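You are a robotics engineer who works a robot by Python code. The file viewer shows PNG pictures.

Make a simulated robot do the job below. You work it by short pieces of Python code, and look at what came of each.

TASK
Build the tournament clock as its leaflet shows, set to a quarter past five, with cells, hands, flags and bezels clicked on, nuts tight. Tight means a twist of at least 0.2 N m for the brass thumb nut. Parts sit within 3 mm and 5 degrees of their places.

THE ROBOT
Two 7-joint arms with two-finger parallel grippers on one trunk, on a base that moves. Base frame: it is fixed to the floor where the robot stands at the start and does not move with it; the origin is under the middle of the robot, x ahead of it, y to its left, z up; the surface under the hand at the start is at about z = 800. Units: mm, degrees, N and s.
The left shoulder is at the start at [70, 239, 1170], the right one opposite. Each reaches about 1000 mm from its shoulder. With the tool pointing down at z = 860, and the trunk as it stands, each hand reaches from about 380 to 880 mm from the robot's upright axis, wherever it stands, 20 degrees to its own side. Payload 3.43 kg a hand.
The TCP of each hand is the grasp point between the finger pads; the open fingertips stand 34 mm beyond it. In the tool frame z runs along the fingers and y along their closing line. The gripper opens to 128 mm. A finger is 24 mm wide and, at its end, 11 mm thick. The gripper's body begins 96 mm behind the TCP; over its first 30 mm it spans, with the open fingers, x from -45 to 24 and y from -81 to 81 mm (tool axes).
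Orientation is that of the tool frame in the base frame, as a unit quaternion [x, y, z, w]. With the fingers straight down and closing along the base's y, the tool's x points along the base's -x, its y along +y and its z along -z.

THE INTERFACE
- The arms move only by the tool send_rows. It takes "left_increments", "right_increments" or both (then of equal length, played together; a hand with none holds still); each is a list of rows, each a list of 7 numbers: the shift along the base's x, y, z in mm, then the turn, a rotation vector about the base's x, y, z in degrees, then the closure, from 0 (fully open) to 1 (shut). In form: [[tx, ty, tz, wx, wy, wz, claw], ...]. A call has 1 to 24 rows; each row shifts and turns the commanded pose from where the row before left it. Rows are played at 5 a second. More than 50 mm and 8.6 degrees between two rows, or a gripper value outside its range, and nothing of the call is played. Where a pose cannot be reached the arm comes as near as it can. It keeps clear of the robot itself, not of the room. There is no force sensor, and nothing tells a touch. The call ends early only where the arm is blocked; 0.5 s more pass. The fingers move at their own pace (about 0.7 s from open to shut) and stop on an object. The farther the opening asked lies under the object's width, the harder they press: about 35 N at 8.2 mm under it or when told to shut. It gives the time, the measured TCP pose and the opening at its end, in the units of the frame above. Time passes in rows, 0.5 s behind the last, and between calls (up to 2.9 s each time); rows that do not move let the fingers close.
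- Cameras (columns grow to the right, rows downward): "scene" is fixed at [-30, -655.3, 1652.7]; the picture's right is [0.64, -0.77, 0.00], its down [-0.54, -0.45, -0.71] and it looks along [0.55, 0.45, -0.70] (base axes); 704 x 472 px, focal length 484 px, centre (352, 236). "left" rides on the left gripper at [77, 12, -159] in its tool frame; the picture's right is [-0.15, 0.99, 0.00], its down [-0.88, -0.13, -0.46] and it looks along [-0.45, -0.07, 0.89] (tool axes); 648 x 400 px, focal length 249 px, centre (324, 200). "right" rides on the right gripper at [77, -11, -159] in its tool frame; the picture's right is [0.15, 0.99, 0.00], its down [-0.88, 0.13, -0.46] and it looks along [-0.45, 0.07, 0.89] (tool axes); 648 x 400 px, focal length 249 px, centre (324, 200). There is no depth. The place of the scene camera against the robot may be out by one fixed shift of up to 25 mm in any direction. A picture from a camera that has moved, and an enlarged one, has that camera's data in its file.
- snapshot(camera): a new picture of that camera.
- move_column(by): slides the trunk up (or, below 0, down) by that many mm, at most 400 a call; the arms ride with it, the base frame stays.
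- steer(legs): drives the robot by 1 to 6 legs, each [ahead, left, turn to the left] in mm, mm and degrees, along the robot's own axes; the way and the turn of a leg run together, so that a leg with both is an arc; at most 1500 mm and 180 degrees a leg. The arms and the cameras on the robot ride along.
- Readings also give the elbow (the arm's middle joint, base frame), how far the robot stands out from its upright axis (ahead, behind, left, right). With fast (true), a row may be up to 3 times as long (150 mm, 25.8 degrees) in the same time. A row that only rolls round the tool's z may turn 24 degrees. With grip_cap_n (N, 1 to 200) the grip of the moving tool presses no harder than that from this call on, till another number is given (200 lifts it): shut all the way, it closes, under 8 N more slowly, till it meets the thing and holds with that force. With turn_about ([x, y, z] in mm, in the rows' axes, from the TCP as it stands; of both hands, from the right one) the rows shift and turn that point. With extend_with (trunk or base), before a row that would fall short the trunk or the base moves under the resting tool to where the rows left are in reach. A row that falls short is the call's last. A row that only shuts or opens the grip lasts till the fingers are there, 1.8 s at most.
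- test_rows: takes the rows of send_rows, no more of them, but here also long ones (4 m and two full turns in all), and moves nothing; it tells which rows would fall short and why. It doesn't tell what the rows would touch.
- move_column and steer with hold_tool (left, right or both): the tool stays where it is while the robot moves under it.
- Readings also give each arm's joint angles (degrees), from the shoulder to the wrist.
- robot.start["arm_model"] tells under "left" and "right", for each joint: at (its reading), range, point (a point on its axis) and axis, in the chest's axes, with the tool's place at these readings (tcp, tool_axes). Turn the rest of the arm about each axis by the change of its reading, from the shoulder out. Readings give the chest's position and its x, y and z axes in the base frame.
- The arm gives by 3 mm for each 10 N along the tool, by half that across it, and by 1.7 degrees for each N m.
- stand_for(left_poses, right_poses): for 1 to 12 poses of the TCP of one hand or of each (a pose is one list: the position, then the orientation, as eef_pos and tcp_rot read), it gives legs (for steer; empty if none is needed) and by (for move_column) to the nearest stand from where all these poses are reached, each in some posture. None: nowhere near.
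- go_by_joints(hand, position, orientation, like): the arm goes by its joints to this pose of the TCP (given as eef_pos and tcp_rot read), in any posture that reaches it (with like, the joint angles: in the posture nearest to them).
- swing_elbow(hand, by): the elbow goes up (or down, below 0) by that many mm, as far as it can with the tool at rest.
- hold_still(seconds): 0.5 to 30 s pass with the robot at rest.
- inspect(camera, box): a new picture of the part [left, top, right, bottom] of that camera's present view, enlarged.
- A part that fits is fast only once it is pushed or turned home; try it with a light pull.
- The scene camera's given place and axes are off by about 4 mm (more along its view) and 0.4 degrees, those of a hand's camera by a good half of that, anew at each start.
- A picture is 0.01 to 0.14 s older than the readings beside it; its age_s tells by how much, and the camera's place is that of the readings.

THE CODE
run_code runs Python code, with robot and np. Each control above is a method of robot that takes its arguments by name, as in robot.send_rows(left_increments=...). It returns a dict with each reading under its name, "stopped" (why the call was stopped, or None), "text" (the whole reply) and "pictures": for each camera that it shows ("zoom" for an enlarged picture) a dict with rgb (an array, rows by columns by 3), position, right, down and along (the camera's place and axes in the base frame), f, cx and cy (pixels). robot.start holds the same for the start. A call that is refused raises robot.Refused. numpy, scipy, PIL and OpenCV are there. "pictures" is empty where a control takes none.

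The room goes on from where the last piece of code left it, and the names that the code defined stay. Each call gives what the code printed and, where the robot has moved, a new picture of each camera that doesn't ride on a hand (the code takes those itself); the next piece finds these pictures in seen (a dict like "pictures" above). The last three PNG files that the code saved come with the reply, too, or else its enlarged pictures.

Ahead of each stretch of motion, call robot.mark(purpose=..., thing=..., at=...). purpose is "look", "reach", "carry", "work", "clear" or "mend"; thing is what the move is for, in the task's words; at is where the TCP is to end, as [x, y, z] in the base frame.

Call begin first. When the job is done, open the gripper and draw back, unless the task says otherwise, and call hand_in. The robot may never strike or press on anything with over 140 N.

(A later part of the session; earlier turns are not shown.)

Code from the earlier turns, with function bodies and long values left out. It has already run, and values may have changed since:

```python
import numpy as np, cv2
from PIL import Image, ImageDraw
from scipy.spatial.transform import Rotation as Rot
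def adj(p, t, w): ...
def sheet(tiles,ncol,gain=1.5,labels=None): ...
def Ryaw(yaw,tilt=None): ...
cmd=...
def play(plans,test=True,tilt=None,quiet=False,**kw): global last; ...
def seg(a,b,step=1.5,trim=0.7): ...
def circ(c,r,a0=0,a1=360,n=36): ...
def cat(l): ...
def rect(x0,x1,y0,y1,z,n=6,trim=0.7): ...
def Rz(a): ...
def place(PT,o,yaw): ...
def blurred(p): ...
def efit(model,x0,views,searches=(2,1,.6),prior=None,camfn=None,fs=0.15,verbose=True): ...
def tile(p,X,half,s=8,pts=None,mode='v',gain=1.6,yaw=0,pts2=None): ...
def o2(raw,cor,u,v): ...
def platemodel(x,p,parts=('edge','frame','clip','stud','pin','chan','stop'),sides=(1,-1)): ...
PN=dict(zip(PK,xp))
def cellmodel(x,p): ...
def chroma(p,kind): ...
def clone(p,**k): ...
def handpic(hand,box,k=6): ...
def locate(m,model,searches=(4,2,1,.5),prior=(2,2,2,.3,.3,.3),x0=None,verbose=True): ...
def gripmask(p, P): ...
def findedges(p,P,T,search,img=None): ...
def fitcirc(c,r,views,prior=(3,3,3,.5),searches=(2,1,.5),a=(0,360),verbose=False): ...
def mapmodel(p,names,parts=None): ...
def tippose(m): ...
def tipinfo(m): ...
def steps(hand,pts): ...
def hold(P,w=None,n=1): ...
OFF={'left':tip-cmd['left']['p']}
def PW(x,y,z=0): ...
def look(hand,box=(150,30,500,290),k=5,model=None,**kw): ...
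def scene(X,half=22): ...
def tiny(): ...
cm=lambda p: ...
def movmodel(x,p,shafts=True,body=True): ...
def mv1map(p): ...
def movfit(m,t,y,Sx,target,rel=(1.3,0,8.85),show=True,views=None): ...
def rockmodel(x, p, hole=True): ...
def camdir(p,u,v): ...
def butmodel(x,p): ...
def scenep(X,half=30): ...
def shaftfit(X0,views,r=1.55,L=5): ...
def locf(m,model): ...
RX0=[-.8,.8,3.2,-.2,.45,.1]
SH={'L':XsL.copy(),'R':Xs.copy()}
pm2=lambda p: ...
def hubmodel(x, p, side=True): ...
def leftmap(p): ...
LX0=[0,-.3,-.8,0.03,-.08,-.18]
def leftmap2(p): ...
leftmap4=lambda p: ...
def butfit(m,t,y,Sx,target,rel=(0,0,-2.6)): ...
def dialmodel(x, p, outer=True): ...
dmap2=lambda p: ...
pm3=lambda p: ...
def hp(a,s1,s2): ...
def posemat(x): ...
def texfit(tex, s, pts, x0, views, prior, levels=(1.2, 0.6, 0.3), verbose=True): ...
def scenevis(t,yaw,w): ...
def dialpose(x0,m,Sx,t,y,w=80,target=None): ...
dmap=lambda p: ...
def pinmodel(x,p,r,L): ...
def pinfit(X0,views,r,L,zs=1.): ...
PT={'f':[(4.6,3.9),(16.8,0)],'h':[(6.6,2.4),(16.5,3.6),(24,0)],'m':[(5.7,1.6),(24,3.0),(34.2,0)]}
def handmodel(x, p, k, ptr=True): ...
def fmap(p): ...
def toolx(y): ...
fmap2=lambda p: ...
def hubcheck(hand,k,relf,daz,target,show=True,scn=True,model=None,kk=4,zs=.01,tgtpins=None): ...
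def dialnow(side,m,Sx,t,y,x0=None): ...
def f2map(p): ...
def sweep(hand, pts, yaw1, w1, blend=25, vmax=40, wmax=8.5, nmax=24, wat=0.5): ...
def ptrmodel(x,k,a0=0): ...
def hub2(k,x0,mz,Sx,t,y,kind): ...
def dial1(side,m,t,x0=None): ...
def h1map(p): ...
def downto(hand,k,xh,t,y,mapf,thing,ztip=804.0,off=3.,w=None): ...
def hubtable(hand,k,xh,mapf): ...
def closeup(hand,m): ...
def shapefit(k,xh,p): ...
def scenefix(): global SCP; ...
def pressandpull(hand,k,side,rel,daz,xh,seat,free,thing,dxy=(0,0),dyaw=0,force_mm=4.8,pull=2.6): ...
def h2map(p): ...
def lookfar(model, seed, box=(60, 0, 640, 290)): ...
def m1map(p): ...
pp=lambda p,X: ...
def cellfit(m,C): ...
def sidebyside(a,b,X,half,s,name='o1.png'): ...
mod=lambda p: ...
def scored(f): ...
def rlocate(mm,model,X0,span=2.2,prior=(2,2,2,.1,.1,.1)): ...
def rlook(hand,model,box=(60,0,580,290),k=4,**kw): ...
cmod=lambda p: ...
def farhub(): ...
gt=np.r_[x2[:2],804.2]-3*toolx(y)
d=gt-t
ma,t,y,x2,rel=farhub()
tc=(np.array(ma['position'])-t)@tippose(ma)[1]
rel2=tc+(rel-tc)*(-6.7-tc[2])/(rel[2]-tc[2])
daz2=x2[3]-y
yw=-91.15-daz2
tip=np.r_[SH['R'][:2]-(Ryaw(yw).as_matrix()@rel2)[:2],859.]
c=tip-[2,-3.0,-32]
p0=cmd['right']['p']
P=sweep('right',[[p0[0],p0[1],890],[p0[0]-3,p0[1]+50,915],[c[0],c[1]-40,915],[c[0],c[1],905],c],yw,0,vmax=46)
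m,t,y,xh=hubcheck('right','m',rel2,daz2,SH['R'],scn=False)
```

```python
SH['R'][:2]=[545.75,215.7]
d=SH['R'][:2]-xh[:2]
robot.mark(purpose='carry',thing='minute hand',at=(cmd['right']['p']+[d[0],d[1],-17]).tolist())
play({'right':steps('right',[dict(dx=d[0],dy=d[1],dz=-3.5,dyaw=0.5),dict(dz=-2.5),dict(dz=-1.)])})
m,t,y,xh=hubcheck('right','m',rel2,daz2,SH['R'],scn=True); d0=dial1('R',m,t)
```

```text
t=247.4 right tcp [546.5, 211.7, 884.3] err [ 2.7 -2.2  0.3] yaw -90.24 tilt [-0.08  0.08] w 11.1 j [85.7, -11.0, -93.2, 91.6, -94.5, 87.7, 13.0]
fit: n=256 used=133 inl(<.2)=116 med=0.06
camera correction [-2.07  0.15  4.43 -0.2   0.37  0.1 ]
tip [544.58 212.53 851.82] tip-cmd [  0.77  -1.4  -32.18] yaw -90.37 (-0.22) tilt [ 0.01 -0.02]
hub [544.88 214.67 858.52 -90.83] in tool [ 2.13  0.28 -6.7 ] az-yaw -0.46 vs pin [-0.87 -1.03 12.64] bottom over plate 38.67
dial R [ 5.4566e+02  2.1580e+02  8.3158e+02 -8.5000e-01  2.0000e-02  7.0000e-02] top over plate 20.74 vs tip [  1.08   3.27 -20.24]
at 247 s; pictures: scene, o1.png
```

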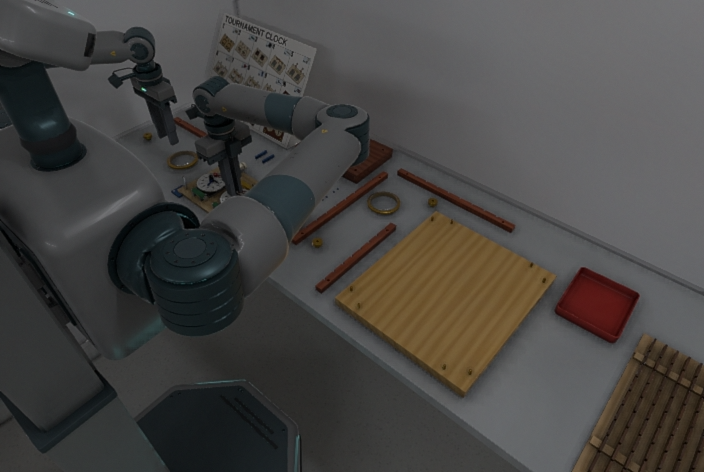

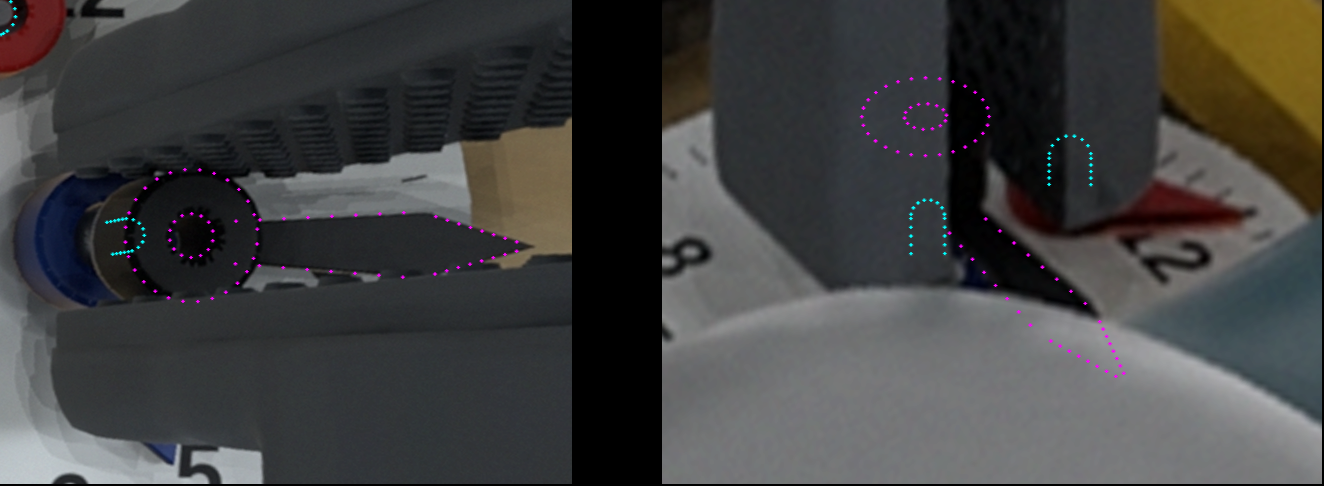

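```python
rel2=np.array([2.35,.28,-7.3]); daz2=-.5
play({'right':steps('right',[dict(dx=.85,dy=.9,dz=-1.0),dict()])})
m,t,y,xh=hubcheck('right','m',rel2,daz2,SH['R'],scn=True); d0=dial1('R',m,t)
```

```text
t=247.8 right tcp [546.0, 211.4, 884.3] err [ 1.3 -3.4  1.3] yaw -90.24 tilt [-0.08  0.08] w 11.1 j [85.7, -11.0, -93.2, 91.7, -94.5, 87.7, 13.2]
fit: n=256 used=130 inl(<.2)=113 med=0.05
camera correction [-2.03  0.17  4.53 -0.21  0.38  0.09]
tip [544.11 212.08 851.74] tip-cmd [ -0.55  -2.76 -31.26] yaw -90.38 (-0.23) tilt [ 0.01 -0.02]
hub [544.49 214.38 859.04 -91.09] in tool [ 2.31  0.36 -7.3 ] az-yaw -0.72 vs pin [-1.26 -1.32 13.16] bottom over plate 39.20
dial R [ 5.4569e+02  2.1578e+02  8.3151e+02 -8.6000e-01  3.0000e-02  1.1000e-01] top over plate 20.66 vs tip [  1.58   3.71 -20.23]
at 248 s; pictures: scene, o1.png
```

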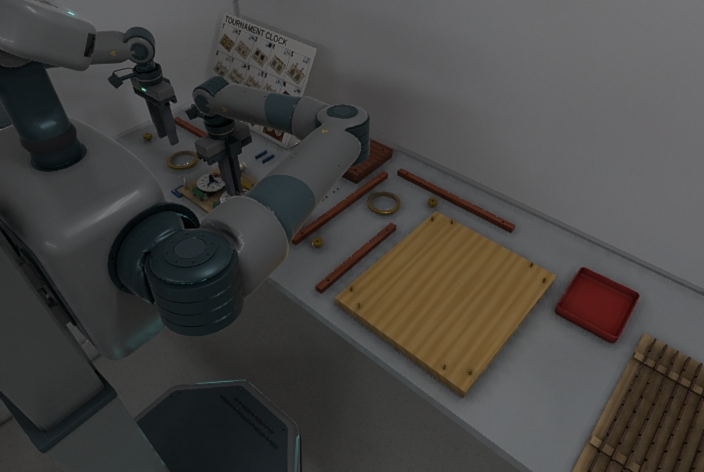

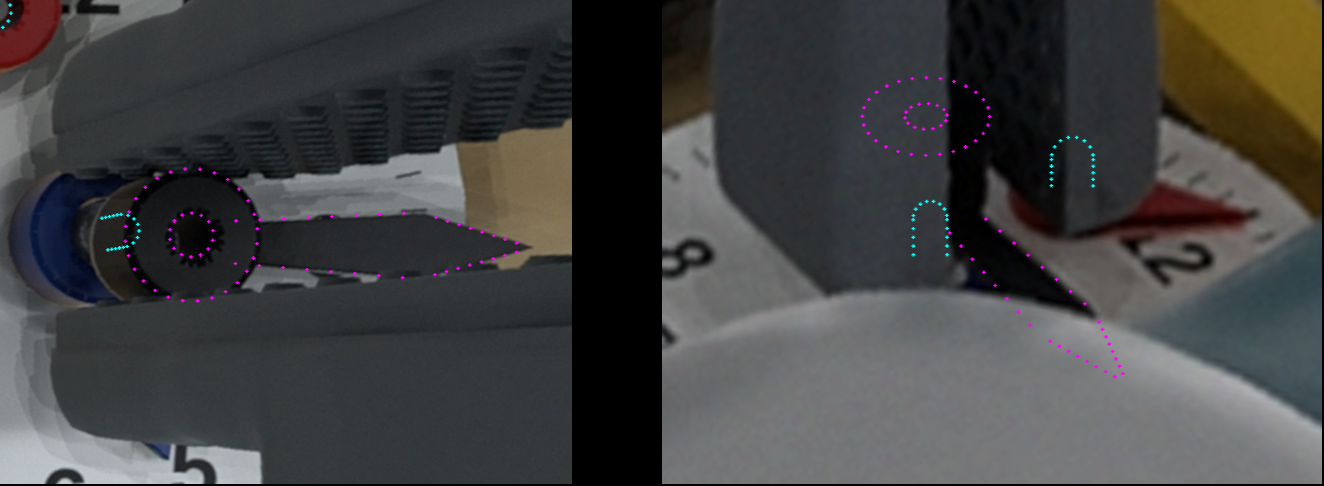

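```python
d=SH['R'][:2]-xh[:2]
play({'right':steps('right',[dict(dx=d[0],dy=d[1],dz=-1.2),dict()])})
m,t,y,xh=hubcheck('right','m',rel2,daz2,SH['R'],scn=True); d0=dial1('R',m,t)
```

```text
t=248.4 right tcp [546.3, 214.6, 883.0] err [ 0.4 -1.6  1.2] yaw -90.24 tilt [-0.24  0.08] w 11.1 j [85.6, -11.1, -93.3, 91.1, -94.5, 87.7, 12.8]
fit: n=256 used=132 inl(<.2)=120 med=0.05
camera correction [-2.48 -0.52  3.09 -0.2   0.43  0.08]
tip [545.77 213.62 850.71] tip-cmd [ -0.15  -2.54 -31.09] yaw -90.36 (-0.22) tilt [-0.    0.03]
hub [546.03 215.96 858.01 -90.85] in tool [ 2.34  0.24 -7.3 ] az-yaw -0.49 vs pin [ 0.28  0.26 12.14] bottom over plate 38.17
dial R [ 5.4568e+02  2.1580e+02  8.3154e+02 -8.7000e-01  6.0000e-02  1.5000e-01] top over plate 20.70 vs tip [ -0.09   2.18 -19.17]
at 248 s; pictures: scene, o1.png
```

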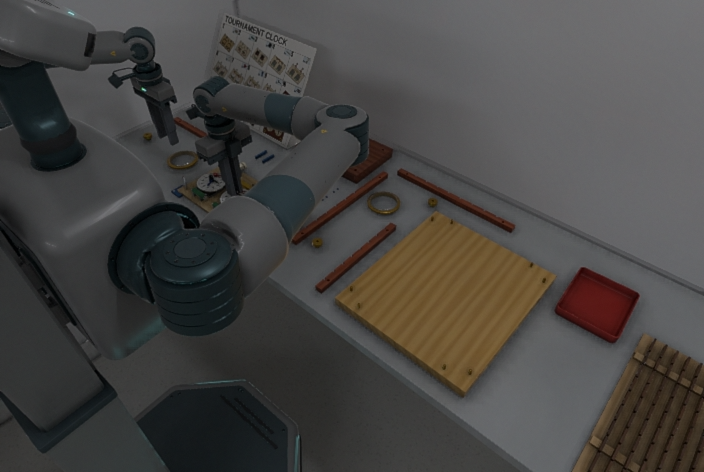

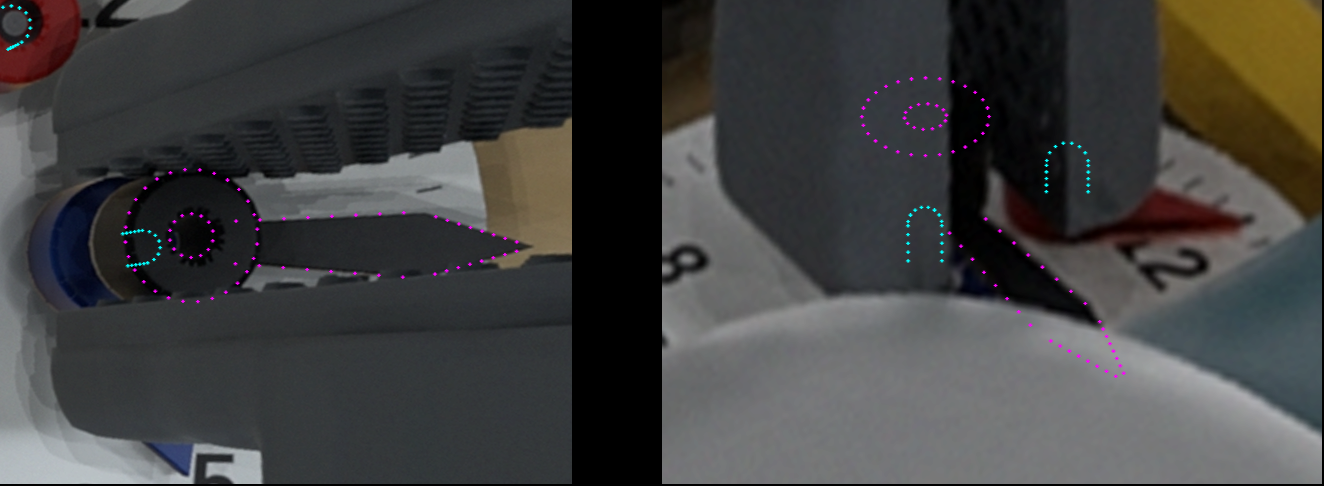

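```python
robot.mark(purpose='work',thing='minute hand',at=(cmd['right']['p']+[0,0,-9]).tolist())
play({'right':steps('right',[dict(dx=-.15,dy=-.1,dz=-2.2),dict(dz=-2.5)])},grip_cap_n=19)
m,t,y,xh=hubcheck('right','m',rel2,daz2,SH['R'],show=False,scn=False)
if xh[2]-9-PN['oz']<34.6:
    m,t,y,xh=pressandpull('right','m','R',rel2,daz2,xh,29.3,OFF['right'][2],'minute hand',pull=3.2,force_mm=5.2)
```

```text
t=249.1 right tcp [548.0, 214.0, 878.6] err [ 2.2 -2.1  1.5] yaw -89.68 tilt [-0.24  0.24] w 11.1 j [85.3, -11.2, -93.6, 90.8, -94.7, 87.5, 12.0]
fit: n=256 used=137 inl(<.2)=116 med=0.06
camera correction [-2.35 -0.91  2.83 -0.28  0.48  0.1 ]
tip [546.61 213.44 846.45] tip-cmd [  0.83  -2.62 -30.65] yaw -89.83 (+0.31) tilt [-0.08  0.06]
hub [546.79 215.75 853.75 -90.18] in tool [ 2.29  0.18 -7.3 ] az-yaw -0.35 vs pin [1.04 0.05 7.87] bottom over plate 33.91
t=250.4 right tcp [547.9, 214.0, 873.0] err [ 2.1 -2.1  5.7] yaw -89.76 tilt [-0.41  0.08] w 11.7 j [84.8, -11.4, -94.1, 90.4, -95.3, 87.1, 11.9]
fit: n=256 used=139 inl(<.2)=113 med=0.06
camera correction [-3.18 -1.51  2.68 -0.27  0.37  0.1 ]
tip [546.24 213.71 840.62] tip-cmd [  0.47  -2.35 -26.67] yaw -89.88 (+0.26) tilt [-0.14 -0.09]
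hub [546.59 214.88 847.92 -90.3 ] in tool [ 1.15  0.36 -7.3 ] az-yaw -0.42 vs pin [ 0.84 -0.82  2.04] bottom over plate 28.07
press mm 3.98
dial R [ 5.4609e+02  2.1585e+02  8.3139e+02 -8.8000e-01 -0.0000e+00  1.0000e-01] top over plate 20.55 vs tip [-0.15  2.15 -9.23]
NOT AT SEAT
fit: n=256 used=137 inl(<.2)=117 med=0.05
camera correction [-3.15 -1.51  2.71 -0.27  0.38  0.1 ]
tip [546.25 213.7  840.6 ] tip-cmd [  0.47  -2.36 -26.7 ] yaw -89.88 (+0.26) tilt [-0.14 -0.08]
hub [546.59 214.88 847.89 -90.29] in tool [ 1.16  0.36 -7.3 ] az-yaw -0.41 vs pin [ 0.84 -0.82  2.02] bottom over plate 28.05
at 250 s; pictures: scene, o0.png, o1.png
```

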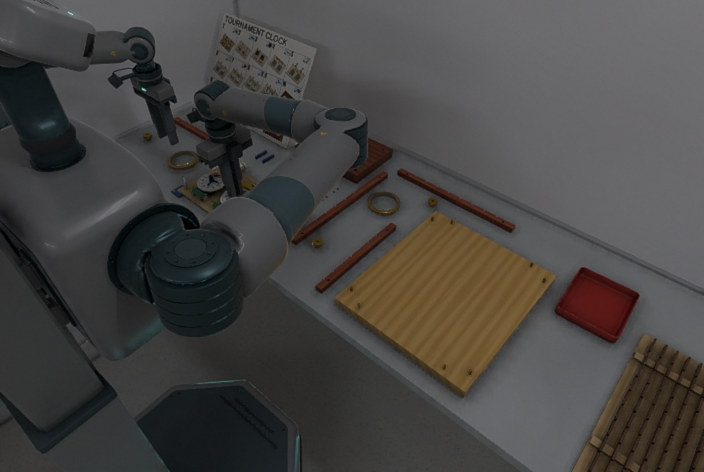

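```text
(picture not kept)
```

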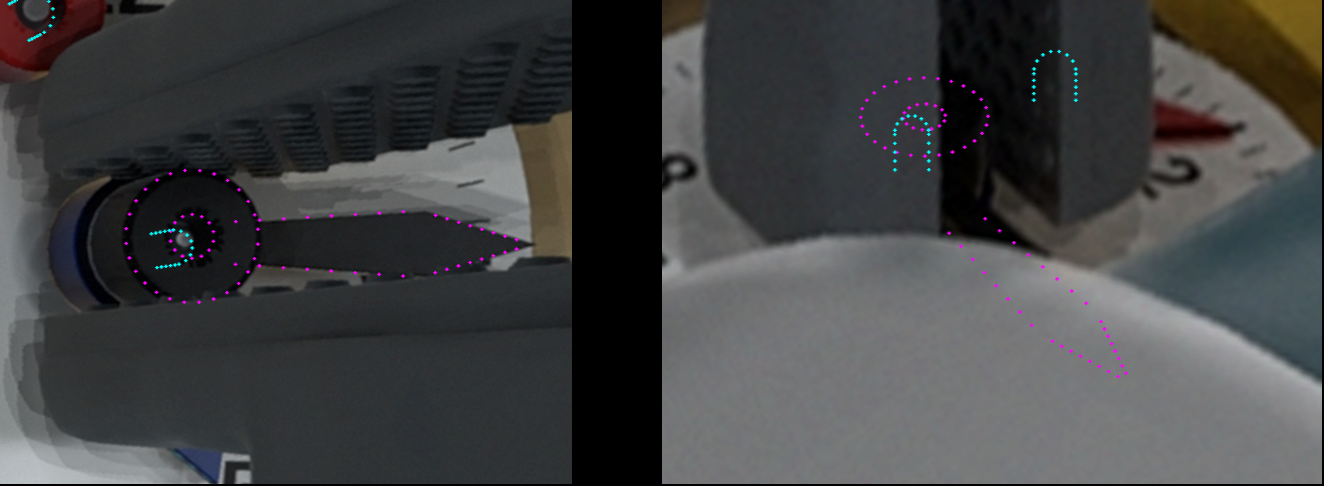

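```python
z0=t[2]; d0=dial1('R',m,t); rel2=np.array([1.9,.3,-9.2])
play({'right':steps('right',[dict(dz=3.5),dict(dz=3.4),dict()])})
m,t,y,xh=hubcheck('right','m',rel2,daz2,SH['R'],scn=False); print('hand rose',round(t[2]-z0,2))
d1=dial1('R',m,t,d0+[0,0,(t[2]-z0)/2,0,0,0]); print('dial rose',round(d1[2]-d0[2],2),'pointer on dial (deg from 12)',round((d1[3]-xh[3])%360,1))
```

```text
dial R [ 5.4610e+02  2.1584e+02  8.3138e+02 -8.8000e-01 -1.0000e-02  1.1000e-01] top over plate 20.53 vs tip [-0.15  2.15 -9.22]
t=251.2 right tcp [547.3, 214.2, 873.9] err [ 1.5 -1.9 -0.3] yaw -89.76 tilt [-0.41  0.08] w 11.0 j [85.0, -11.4, -94.0, 90.8, -95.1, 87.3, 12.3]
fit: n=256 used=140 inl(<.2)=115 med=0.07
camera correction [-3.34 -1.08  3.26 -0.3   0.39  0.1 ]
tip [545.63 213.98 842.01] tip-cmd [ -0.14  -2.08 -32.19] yaw -89.84 (+0.30) tilt [-0.22 -0.03]
hub [545.9  215.51 851.2  -90.45] in tool [ 1.5   0.28 -9.2 ] az-yaw -0.60 vs pin [ 0.15 -0.19  5.33] bottom over plate 31.36
hand rose 1.41
dial R [ 5.4553e+02  2.1600e+02  8.3288e+02 -9.2000e-01 -5.3000e-01 -1.2000e-01] top over plate 22.03 vs tip [-0.1   2.03 -9.13]
dial rose 1.5 pointer on dial (deg from 12) 89.5
at 251 s; pictures: scene, o1.png
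```

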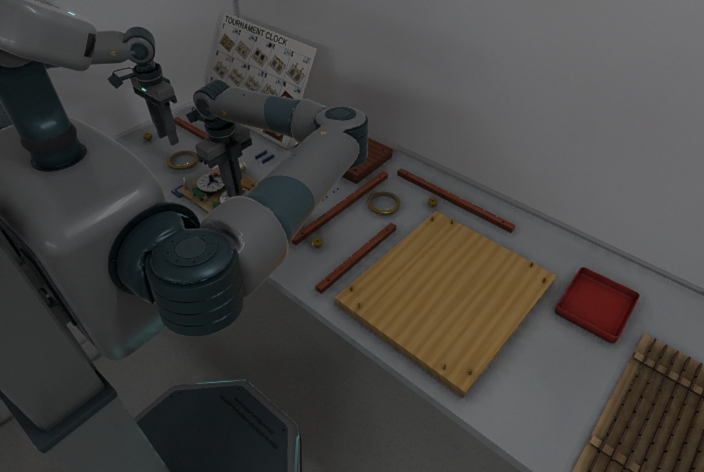

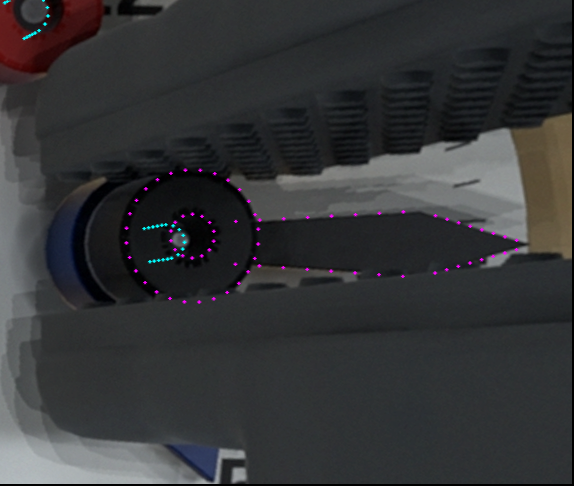

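```python
robot.mark(purpose='clear',thing='minute hand',at=(cmd['right']['p']+[0,0,35]).tolist())
play({'right':steps('right',[dict(dz=-2.8),dict(),dict(w=18),dict(dz=9)])},quiet=True)
p0=cmd['right']['p']; c=np.array([879,-177,880.])
P=sweep('right',[[p0[0],p0[1],915],[700,30,925],[c[0]-10,c[1]+10,910],c],20,44,blend=18,vmax=40)
print(np.round(P,1))
robot.mark(purpose='reach',thing='thumb nut',at=c.tolist())
play({'right':P})
Sx=scenefix()
sheet([tile(Sx,PW(10,0,20),(130,75),6)],1,1).save('o1.png')
print(PT['m'])
```

```text
[[ 545.8  216.1  898.1  -86.7   18. ]
 [ 561.8  196.7  916.   -79.    20.7]
 [ 586.9  166.4  917.7  -71.3   24.9]
 [ 612.   136.2  919.3  -63.7   29.2]
 [ 637.1  105.9  920.9  -56.    33.4]
 [ 662.2   75.7  922.5  -48.3   37.6]
 [ 687.2   45.4  924.2  -40.6   41.8]
 [ 712.6   15.3  923.9  -33.    44. ]
 [ 738.1  -14.5  921.6  -25.3   44. ]
 [ 763.7  -44.3  919.3  -17.6   44. ]
 [ 789.3  -74.1  917.1   -9.9   44. ]
 [ 814.8 -103.9  914.8   -2.3   44. ]
 [ 840.4 -133.7  912.5    5.4   44. ]
 [ 865.7 -163.   908.    13.1   44. ]
 [ 876.  -174.   888.9   18.1   44. ]
 [ 879.  -177.   880.    20.    44. ]
 [ 879.  -177.   880.    20.    44. ]]
t=256.2 right tcp [881.3, -180.0, 881.7] err [ 2.3 -3.   1.7] yaw 20.04 tilt [-0.27  0.19] w 44.4 j [86.3, 19.3, -91.0, 55.0, -91.8, 86.1, -164.2]
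SCP [ 0.0089 -0.0042  0.0531]
[(np.float64(5.699999983865942), np.float64(1.8529575891597743)), (np.float64(23.99744344112893), np.float64(3.0418544030906967)), (np.float64(34.29975868697239), np.float64(3.318115204753061e-07))]
at 256 s; pictures: scene, o1.png
```

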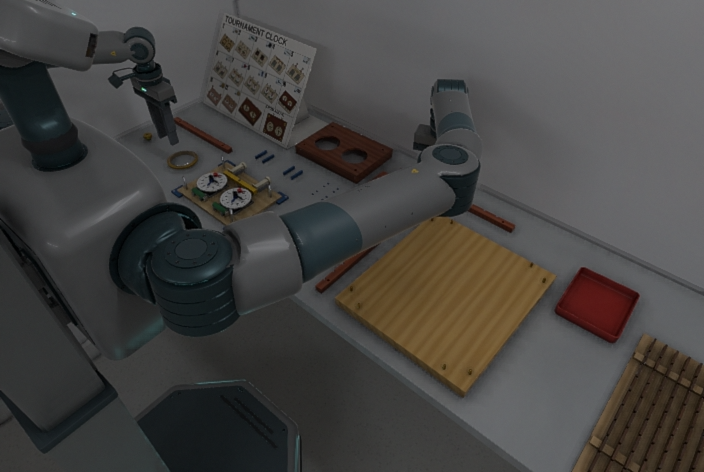

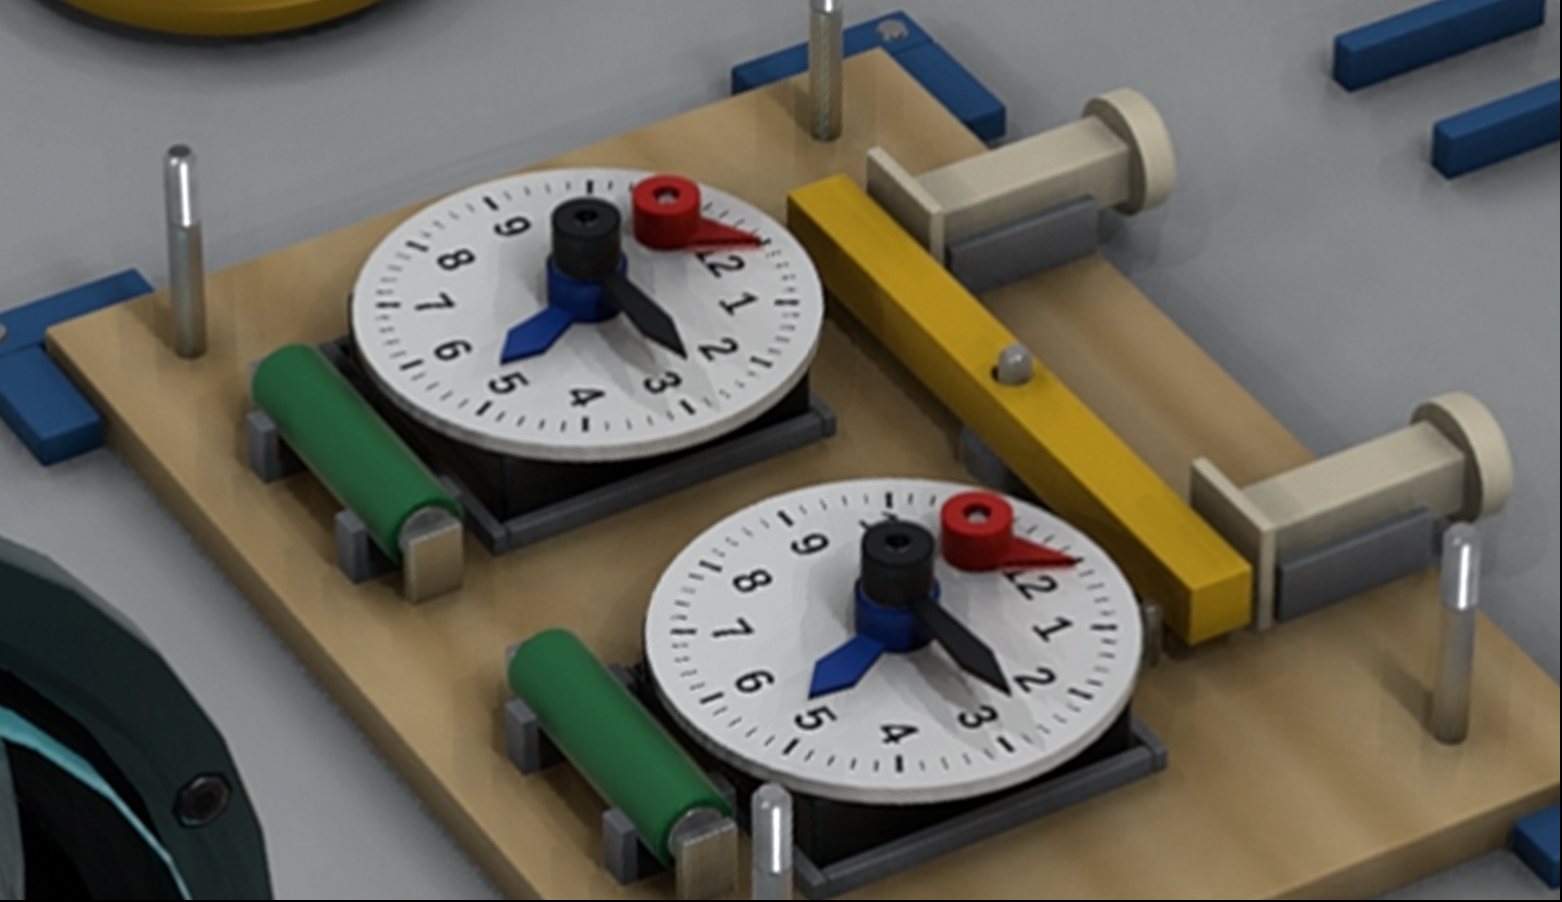

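```python
Sk=scene(np.array([905,151,820.]),50)
Lw=handpic('left',(0,0,648,400),3); Lw=adj(Lw,LX0[:3],LX0[3:])
Rw=handpic('right',(0,0,648,400),3); Rw=adj(Rw,RX0[:3],RX0[3:])
Image.fromarray(np.clip(Sk['rgb']*2.0,0,255).astype(np.uint8)).resize((1680,1200)).save('o1.png')
Image.fromarray(np.clip(Lw['rgb']*1.5,0,255).astype(np.uint8)).save('o2.png')
Image.fromarray(np.clip(Rw['rgb']*1.5,0,255).astype(np.uint8)).save('o3.png')
```

```text
at 256 s; pictures: o1.png, o2.png, o3.png
```

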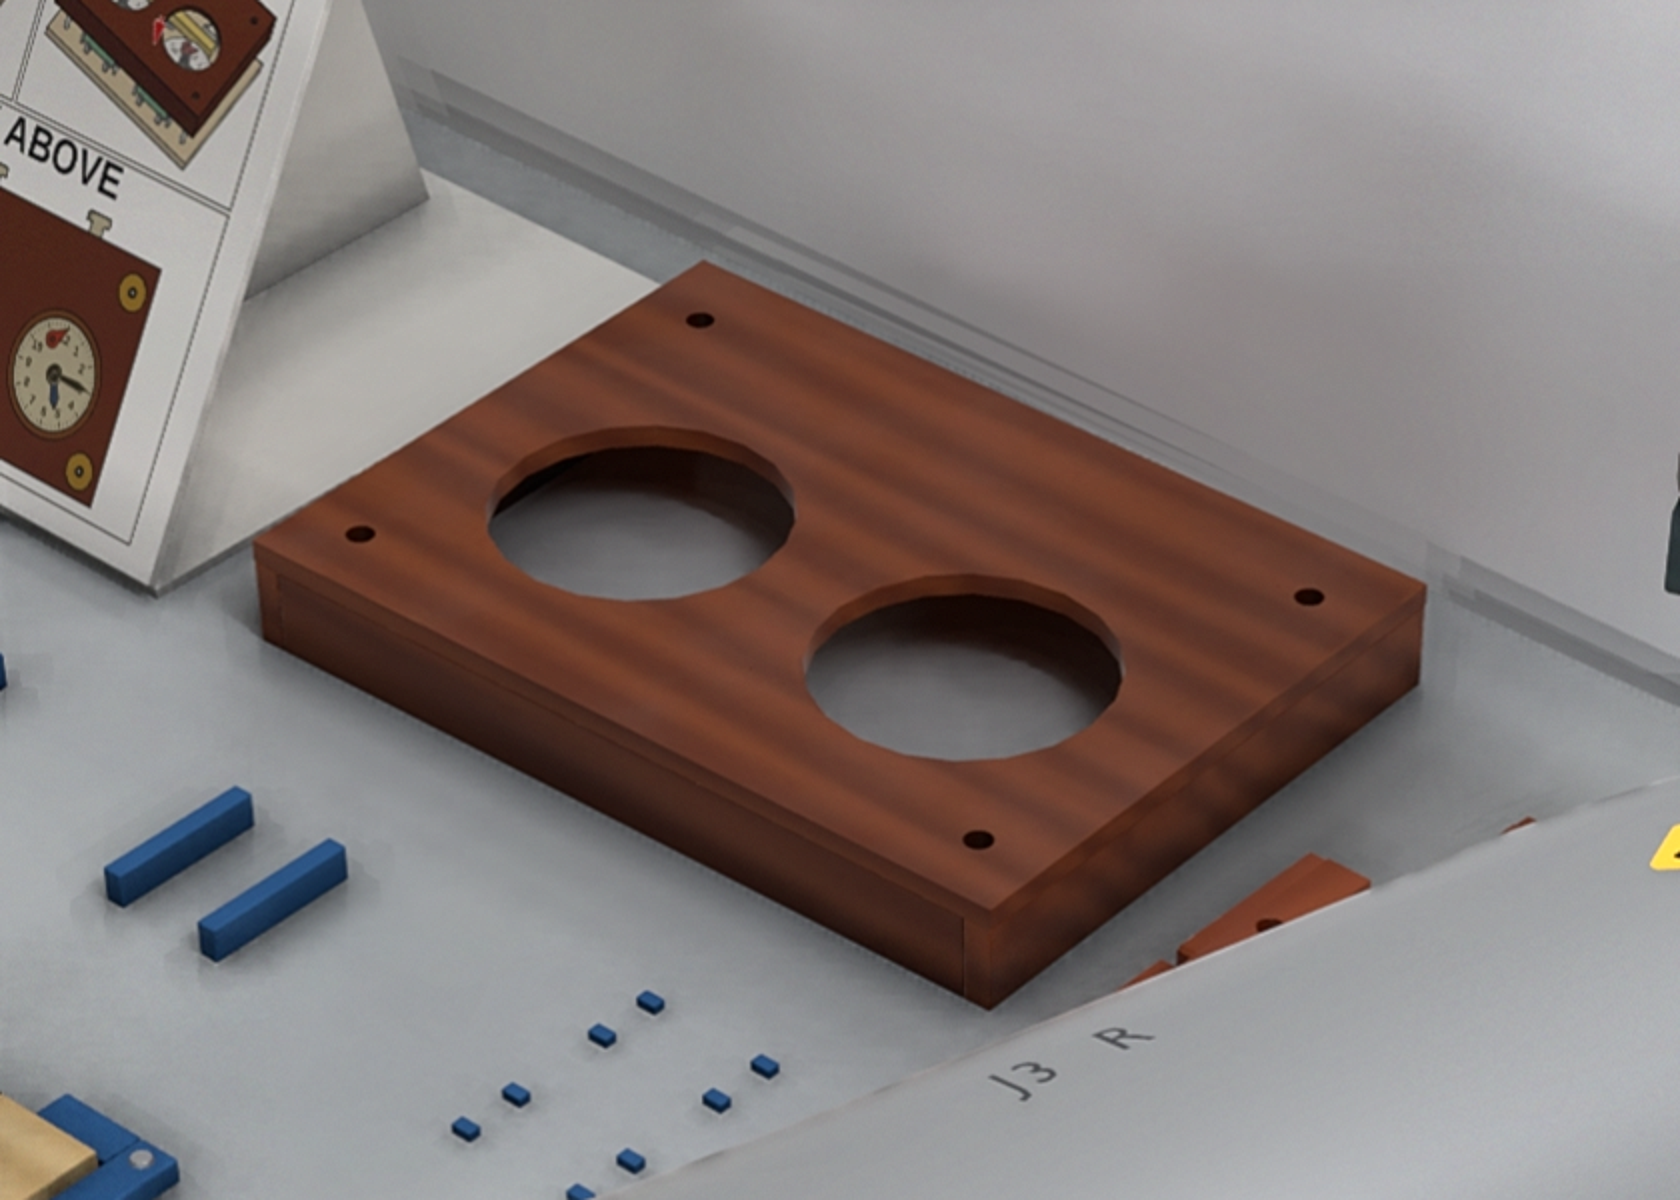

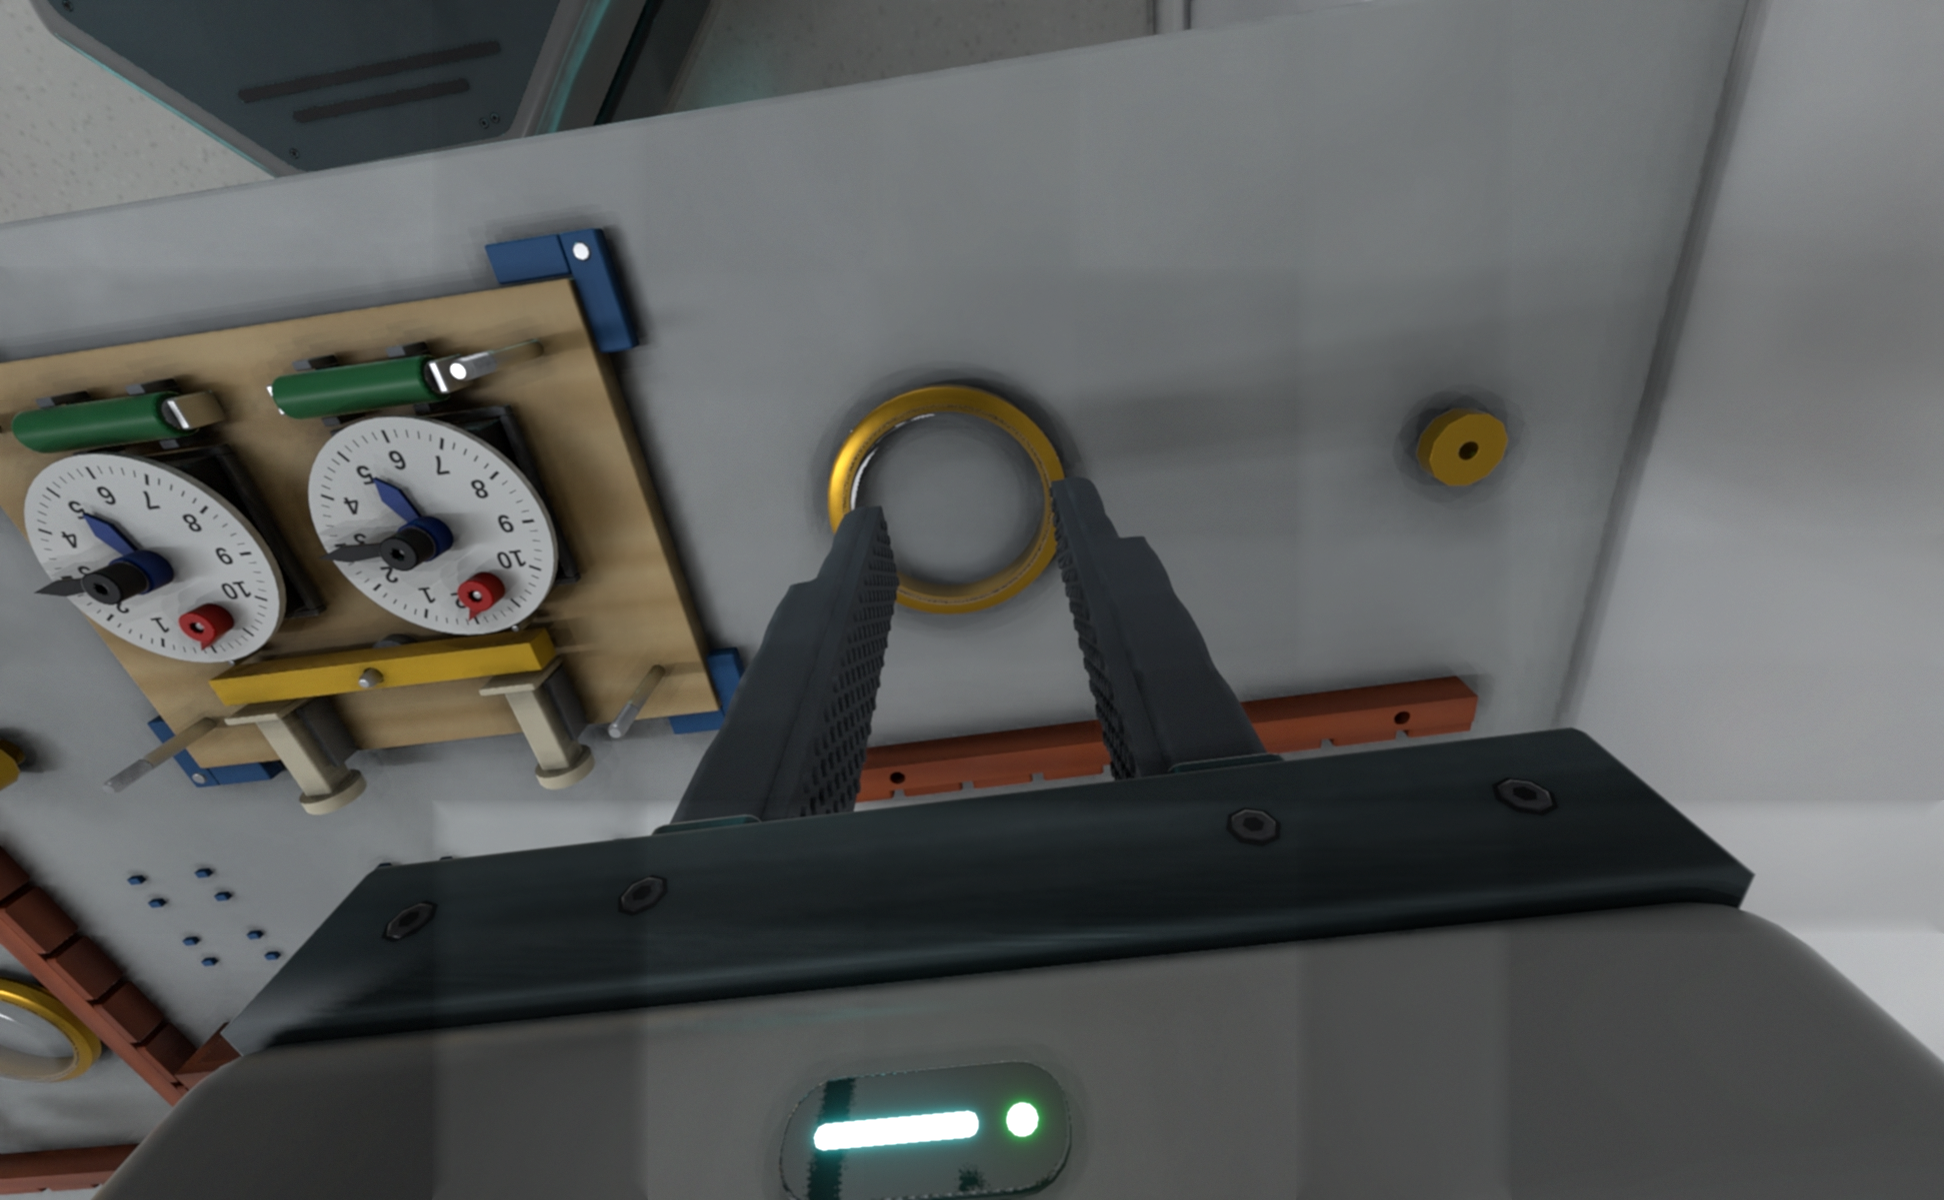

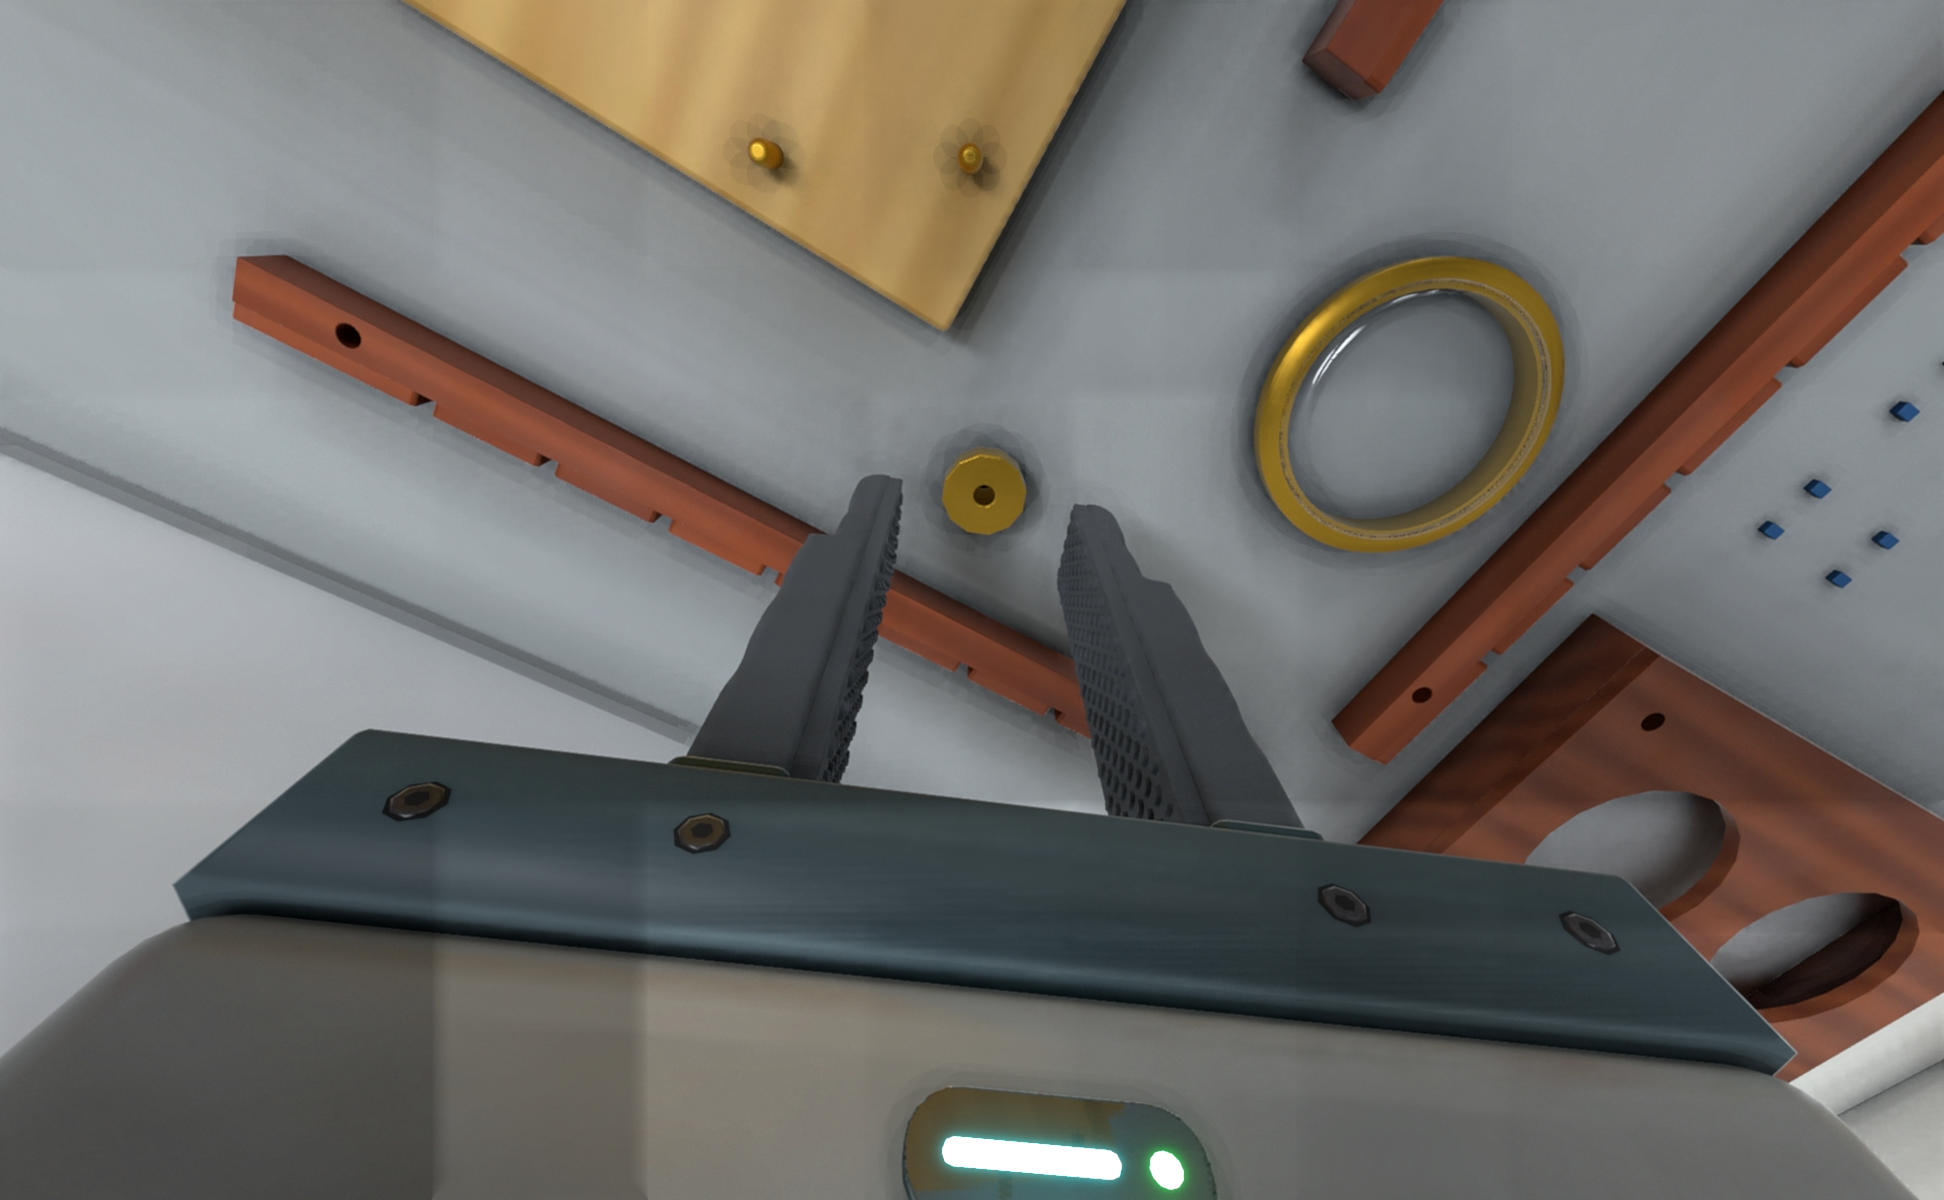

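```python
CK=dict(x0=-69.2,x1=101.2,py=118.3,wx=2.0,wy=52.2,wr=38.,hr=3.6,h=30.2,th=6.)
def caseparts(K,parts=('edge','hole','win')):
    L=[]
    if 'edge' in parts:
        c=[[K['x0'],-K['py'],0],[K['x1'],-K['py'],0],[K['x1'],K['py'],0],[K['x0'],K['py'],0]]
        for i in range(4): L.append(seg(c[i],c[(i+1)%4],24,3))
    if 'hole' in parts: L+=[circ([x,s*PN['sy'],0],K['hr'],n=20) for x in (PN['sx0'],PN['sx1']) for s in (1,-1)]
    if 'win' in parts: L+=[circ([K['wx'],s*K['wy'],0],K['wr'],n=48) for s in (1,-1)]
    return cat(L)
def casemodel(x,p,K=None,parts=('edge','hole','win')):
    P,T=caseparts(K or CK,parts); R=Rz(x[3])
    if len(x)>4: R=Rot.from_rotvec(np.radians([x[4],x[5],0])).as_matrix()@R
    return P@R.T+np.array(x[:3]),T@R.T
xk=efit(lambda x,p:casemodel(x,p,parts=('edge','hole')),[890.0,151.8,831.5,.4],[Sk],searches=(2,1,.5),prior=[3,3,.01,2]); print(xk)
keys=['x0','x1','py','wx','wy','wr','hr']
def cm(x,p): return casemodel(x[:4],p,{**CK,**dict(zip(keys,x[4:]))})
x=efit(cm,np.r_[xk,[CK[k] for k in keys]],[Sk],searches=(2.5,1.5,1,.5),prior=[3,3,.01,2]+[3]*7); print(np.round(x,2)); xk=x[:4]; CK.update(dict(zip(keys,x[4:])))
wl=lambda dz:place(cat([circ([CK['wx'],s*CK['wy'],-dz],CK['wr'],n=48) for s in (1,-1)]),xk[:3],xk[3])[0]
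sheet([tile(Sk,xk[:3]+[10,0,0],(140,80),7,casemodel(xk,Sk)[0],pts2=wl(6))],1,1).save('o1.png')
```

```text
fit: n=176 used=175 inl(<.2)=164 med=0.06
[8.90034160e+02 1.51779592e+02 8.31500879e+02 3.92892776e-01]
fit: n=272 used=272 inl(<.2)=253 med=0.05
[ 8.9004e+02  1.5179e+02  8.3150e+02  4.0000e-01 -6.9250e+01  1.0126e+02
  1.1840e+02  1.9200e+00  5.2180e+01  3.8810e+01  3.7200e+00]
at 256 s; pictures: o1.png
```

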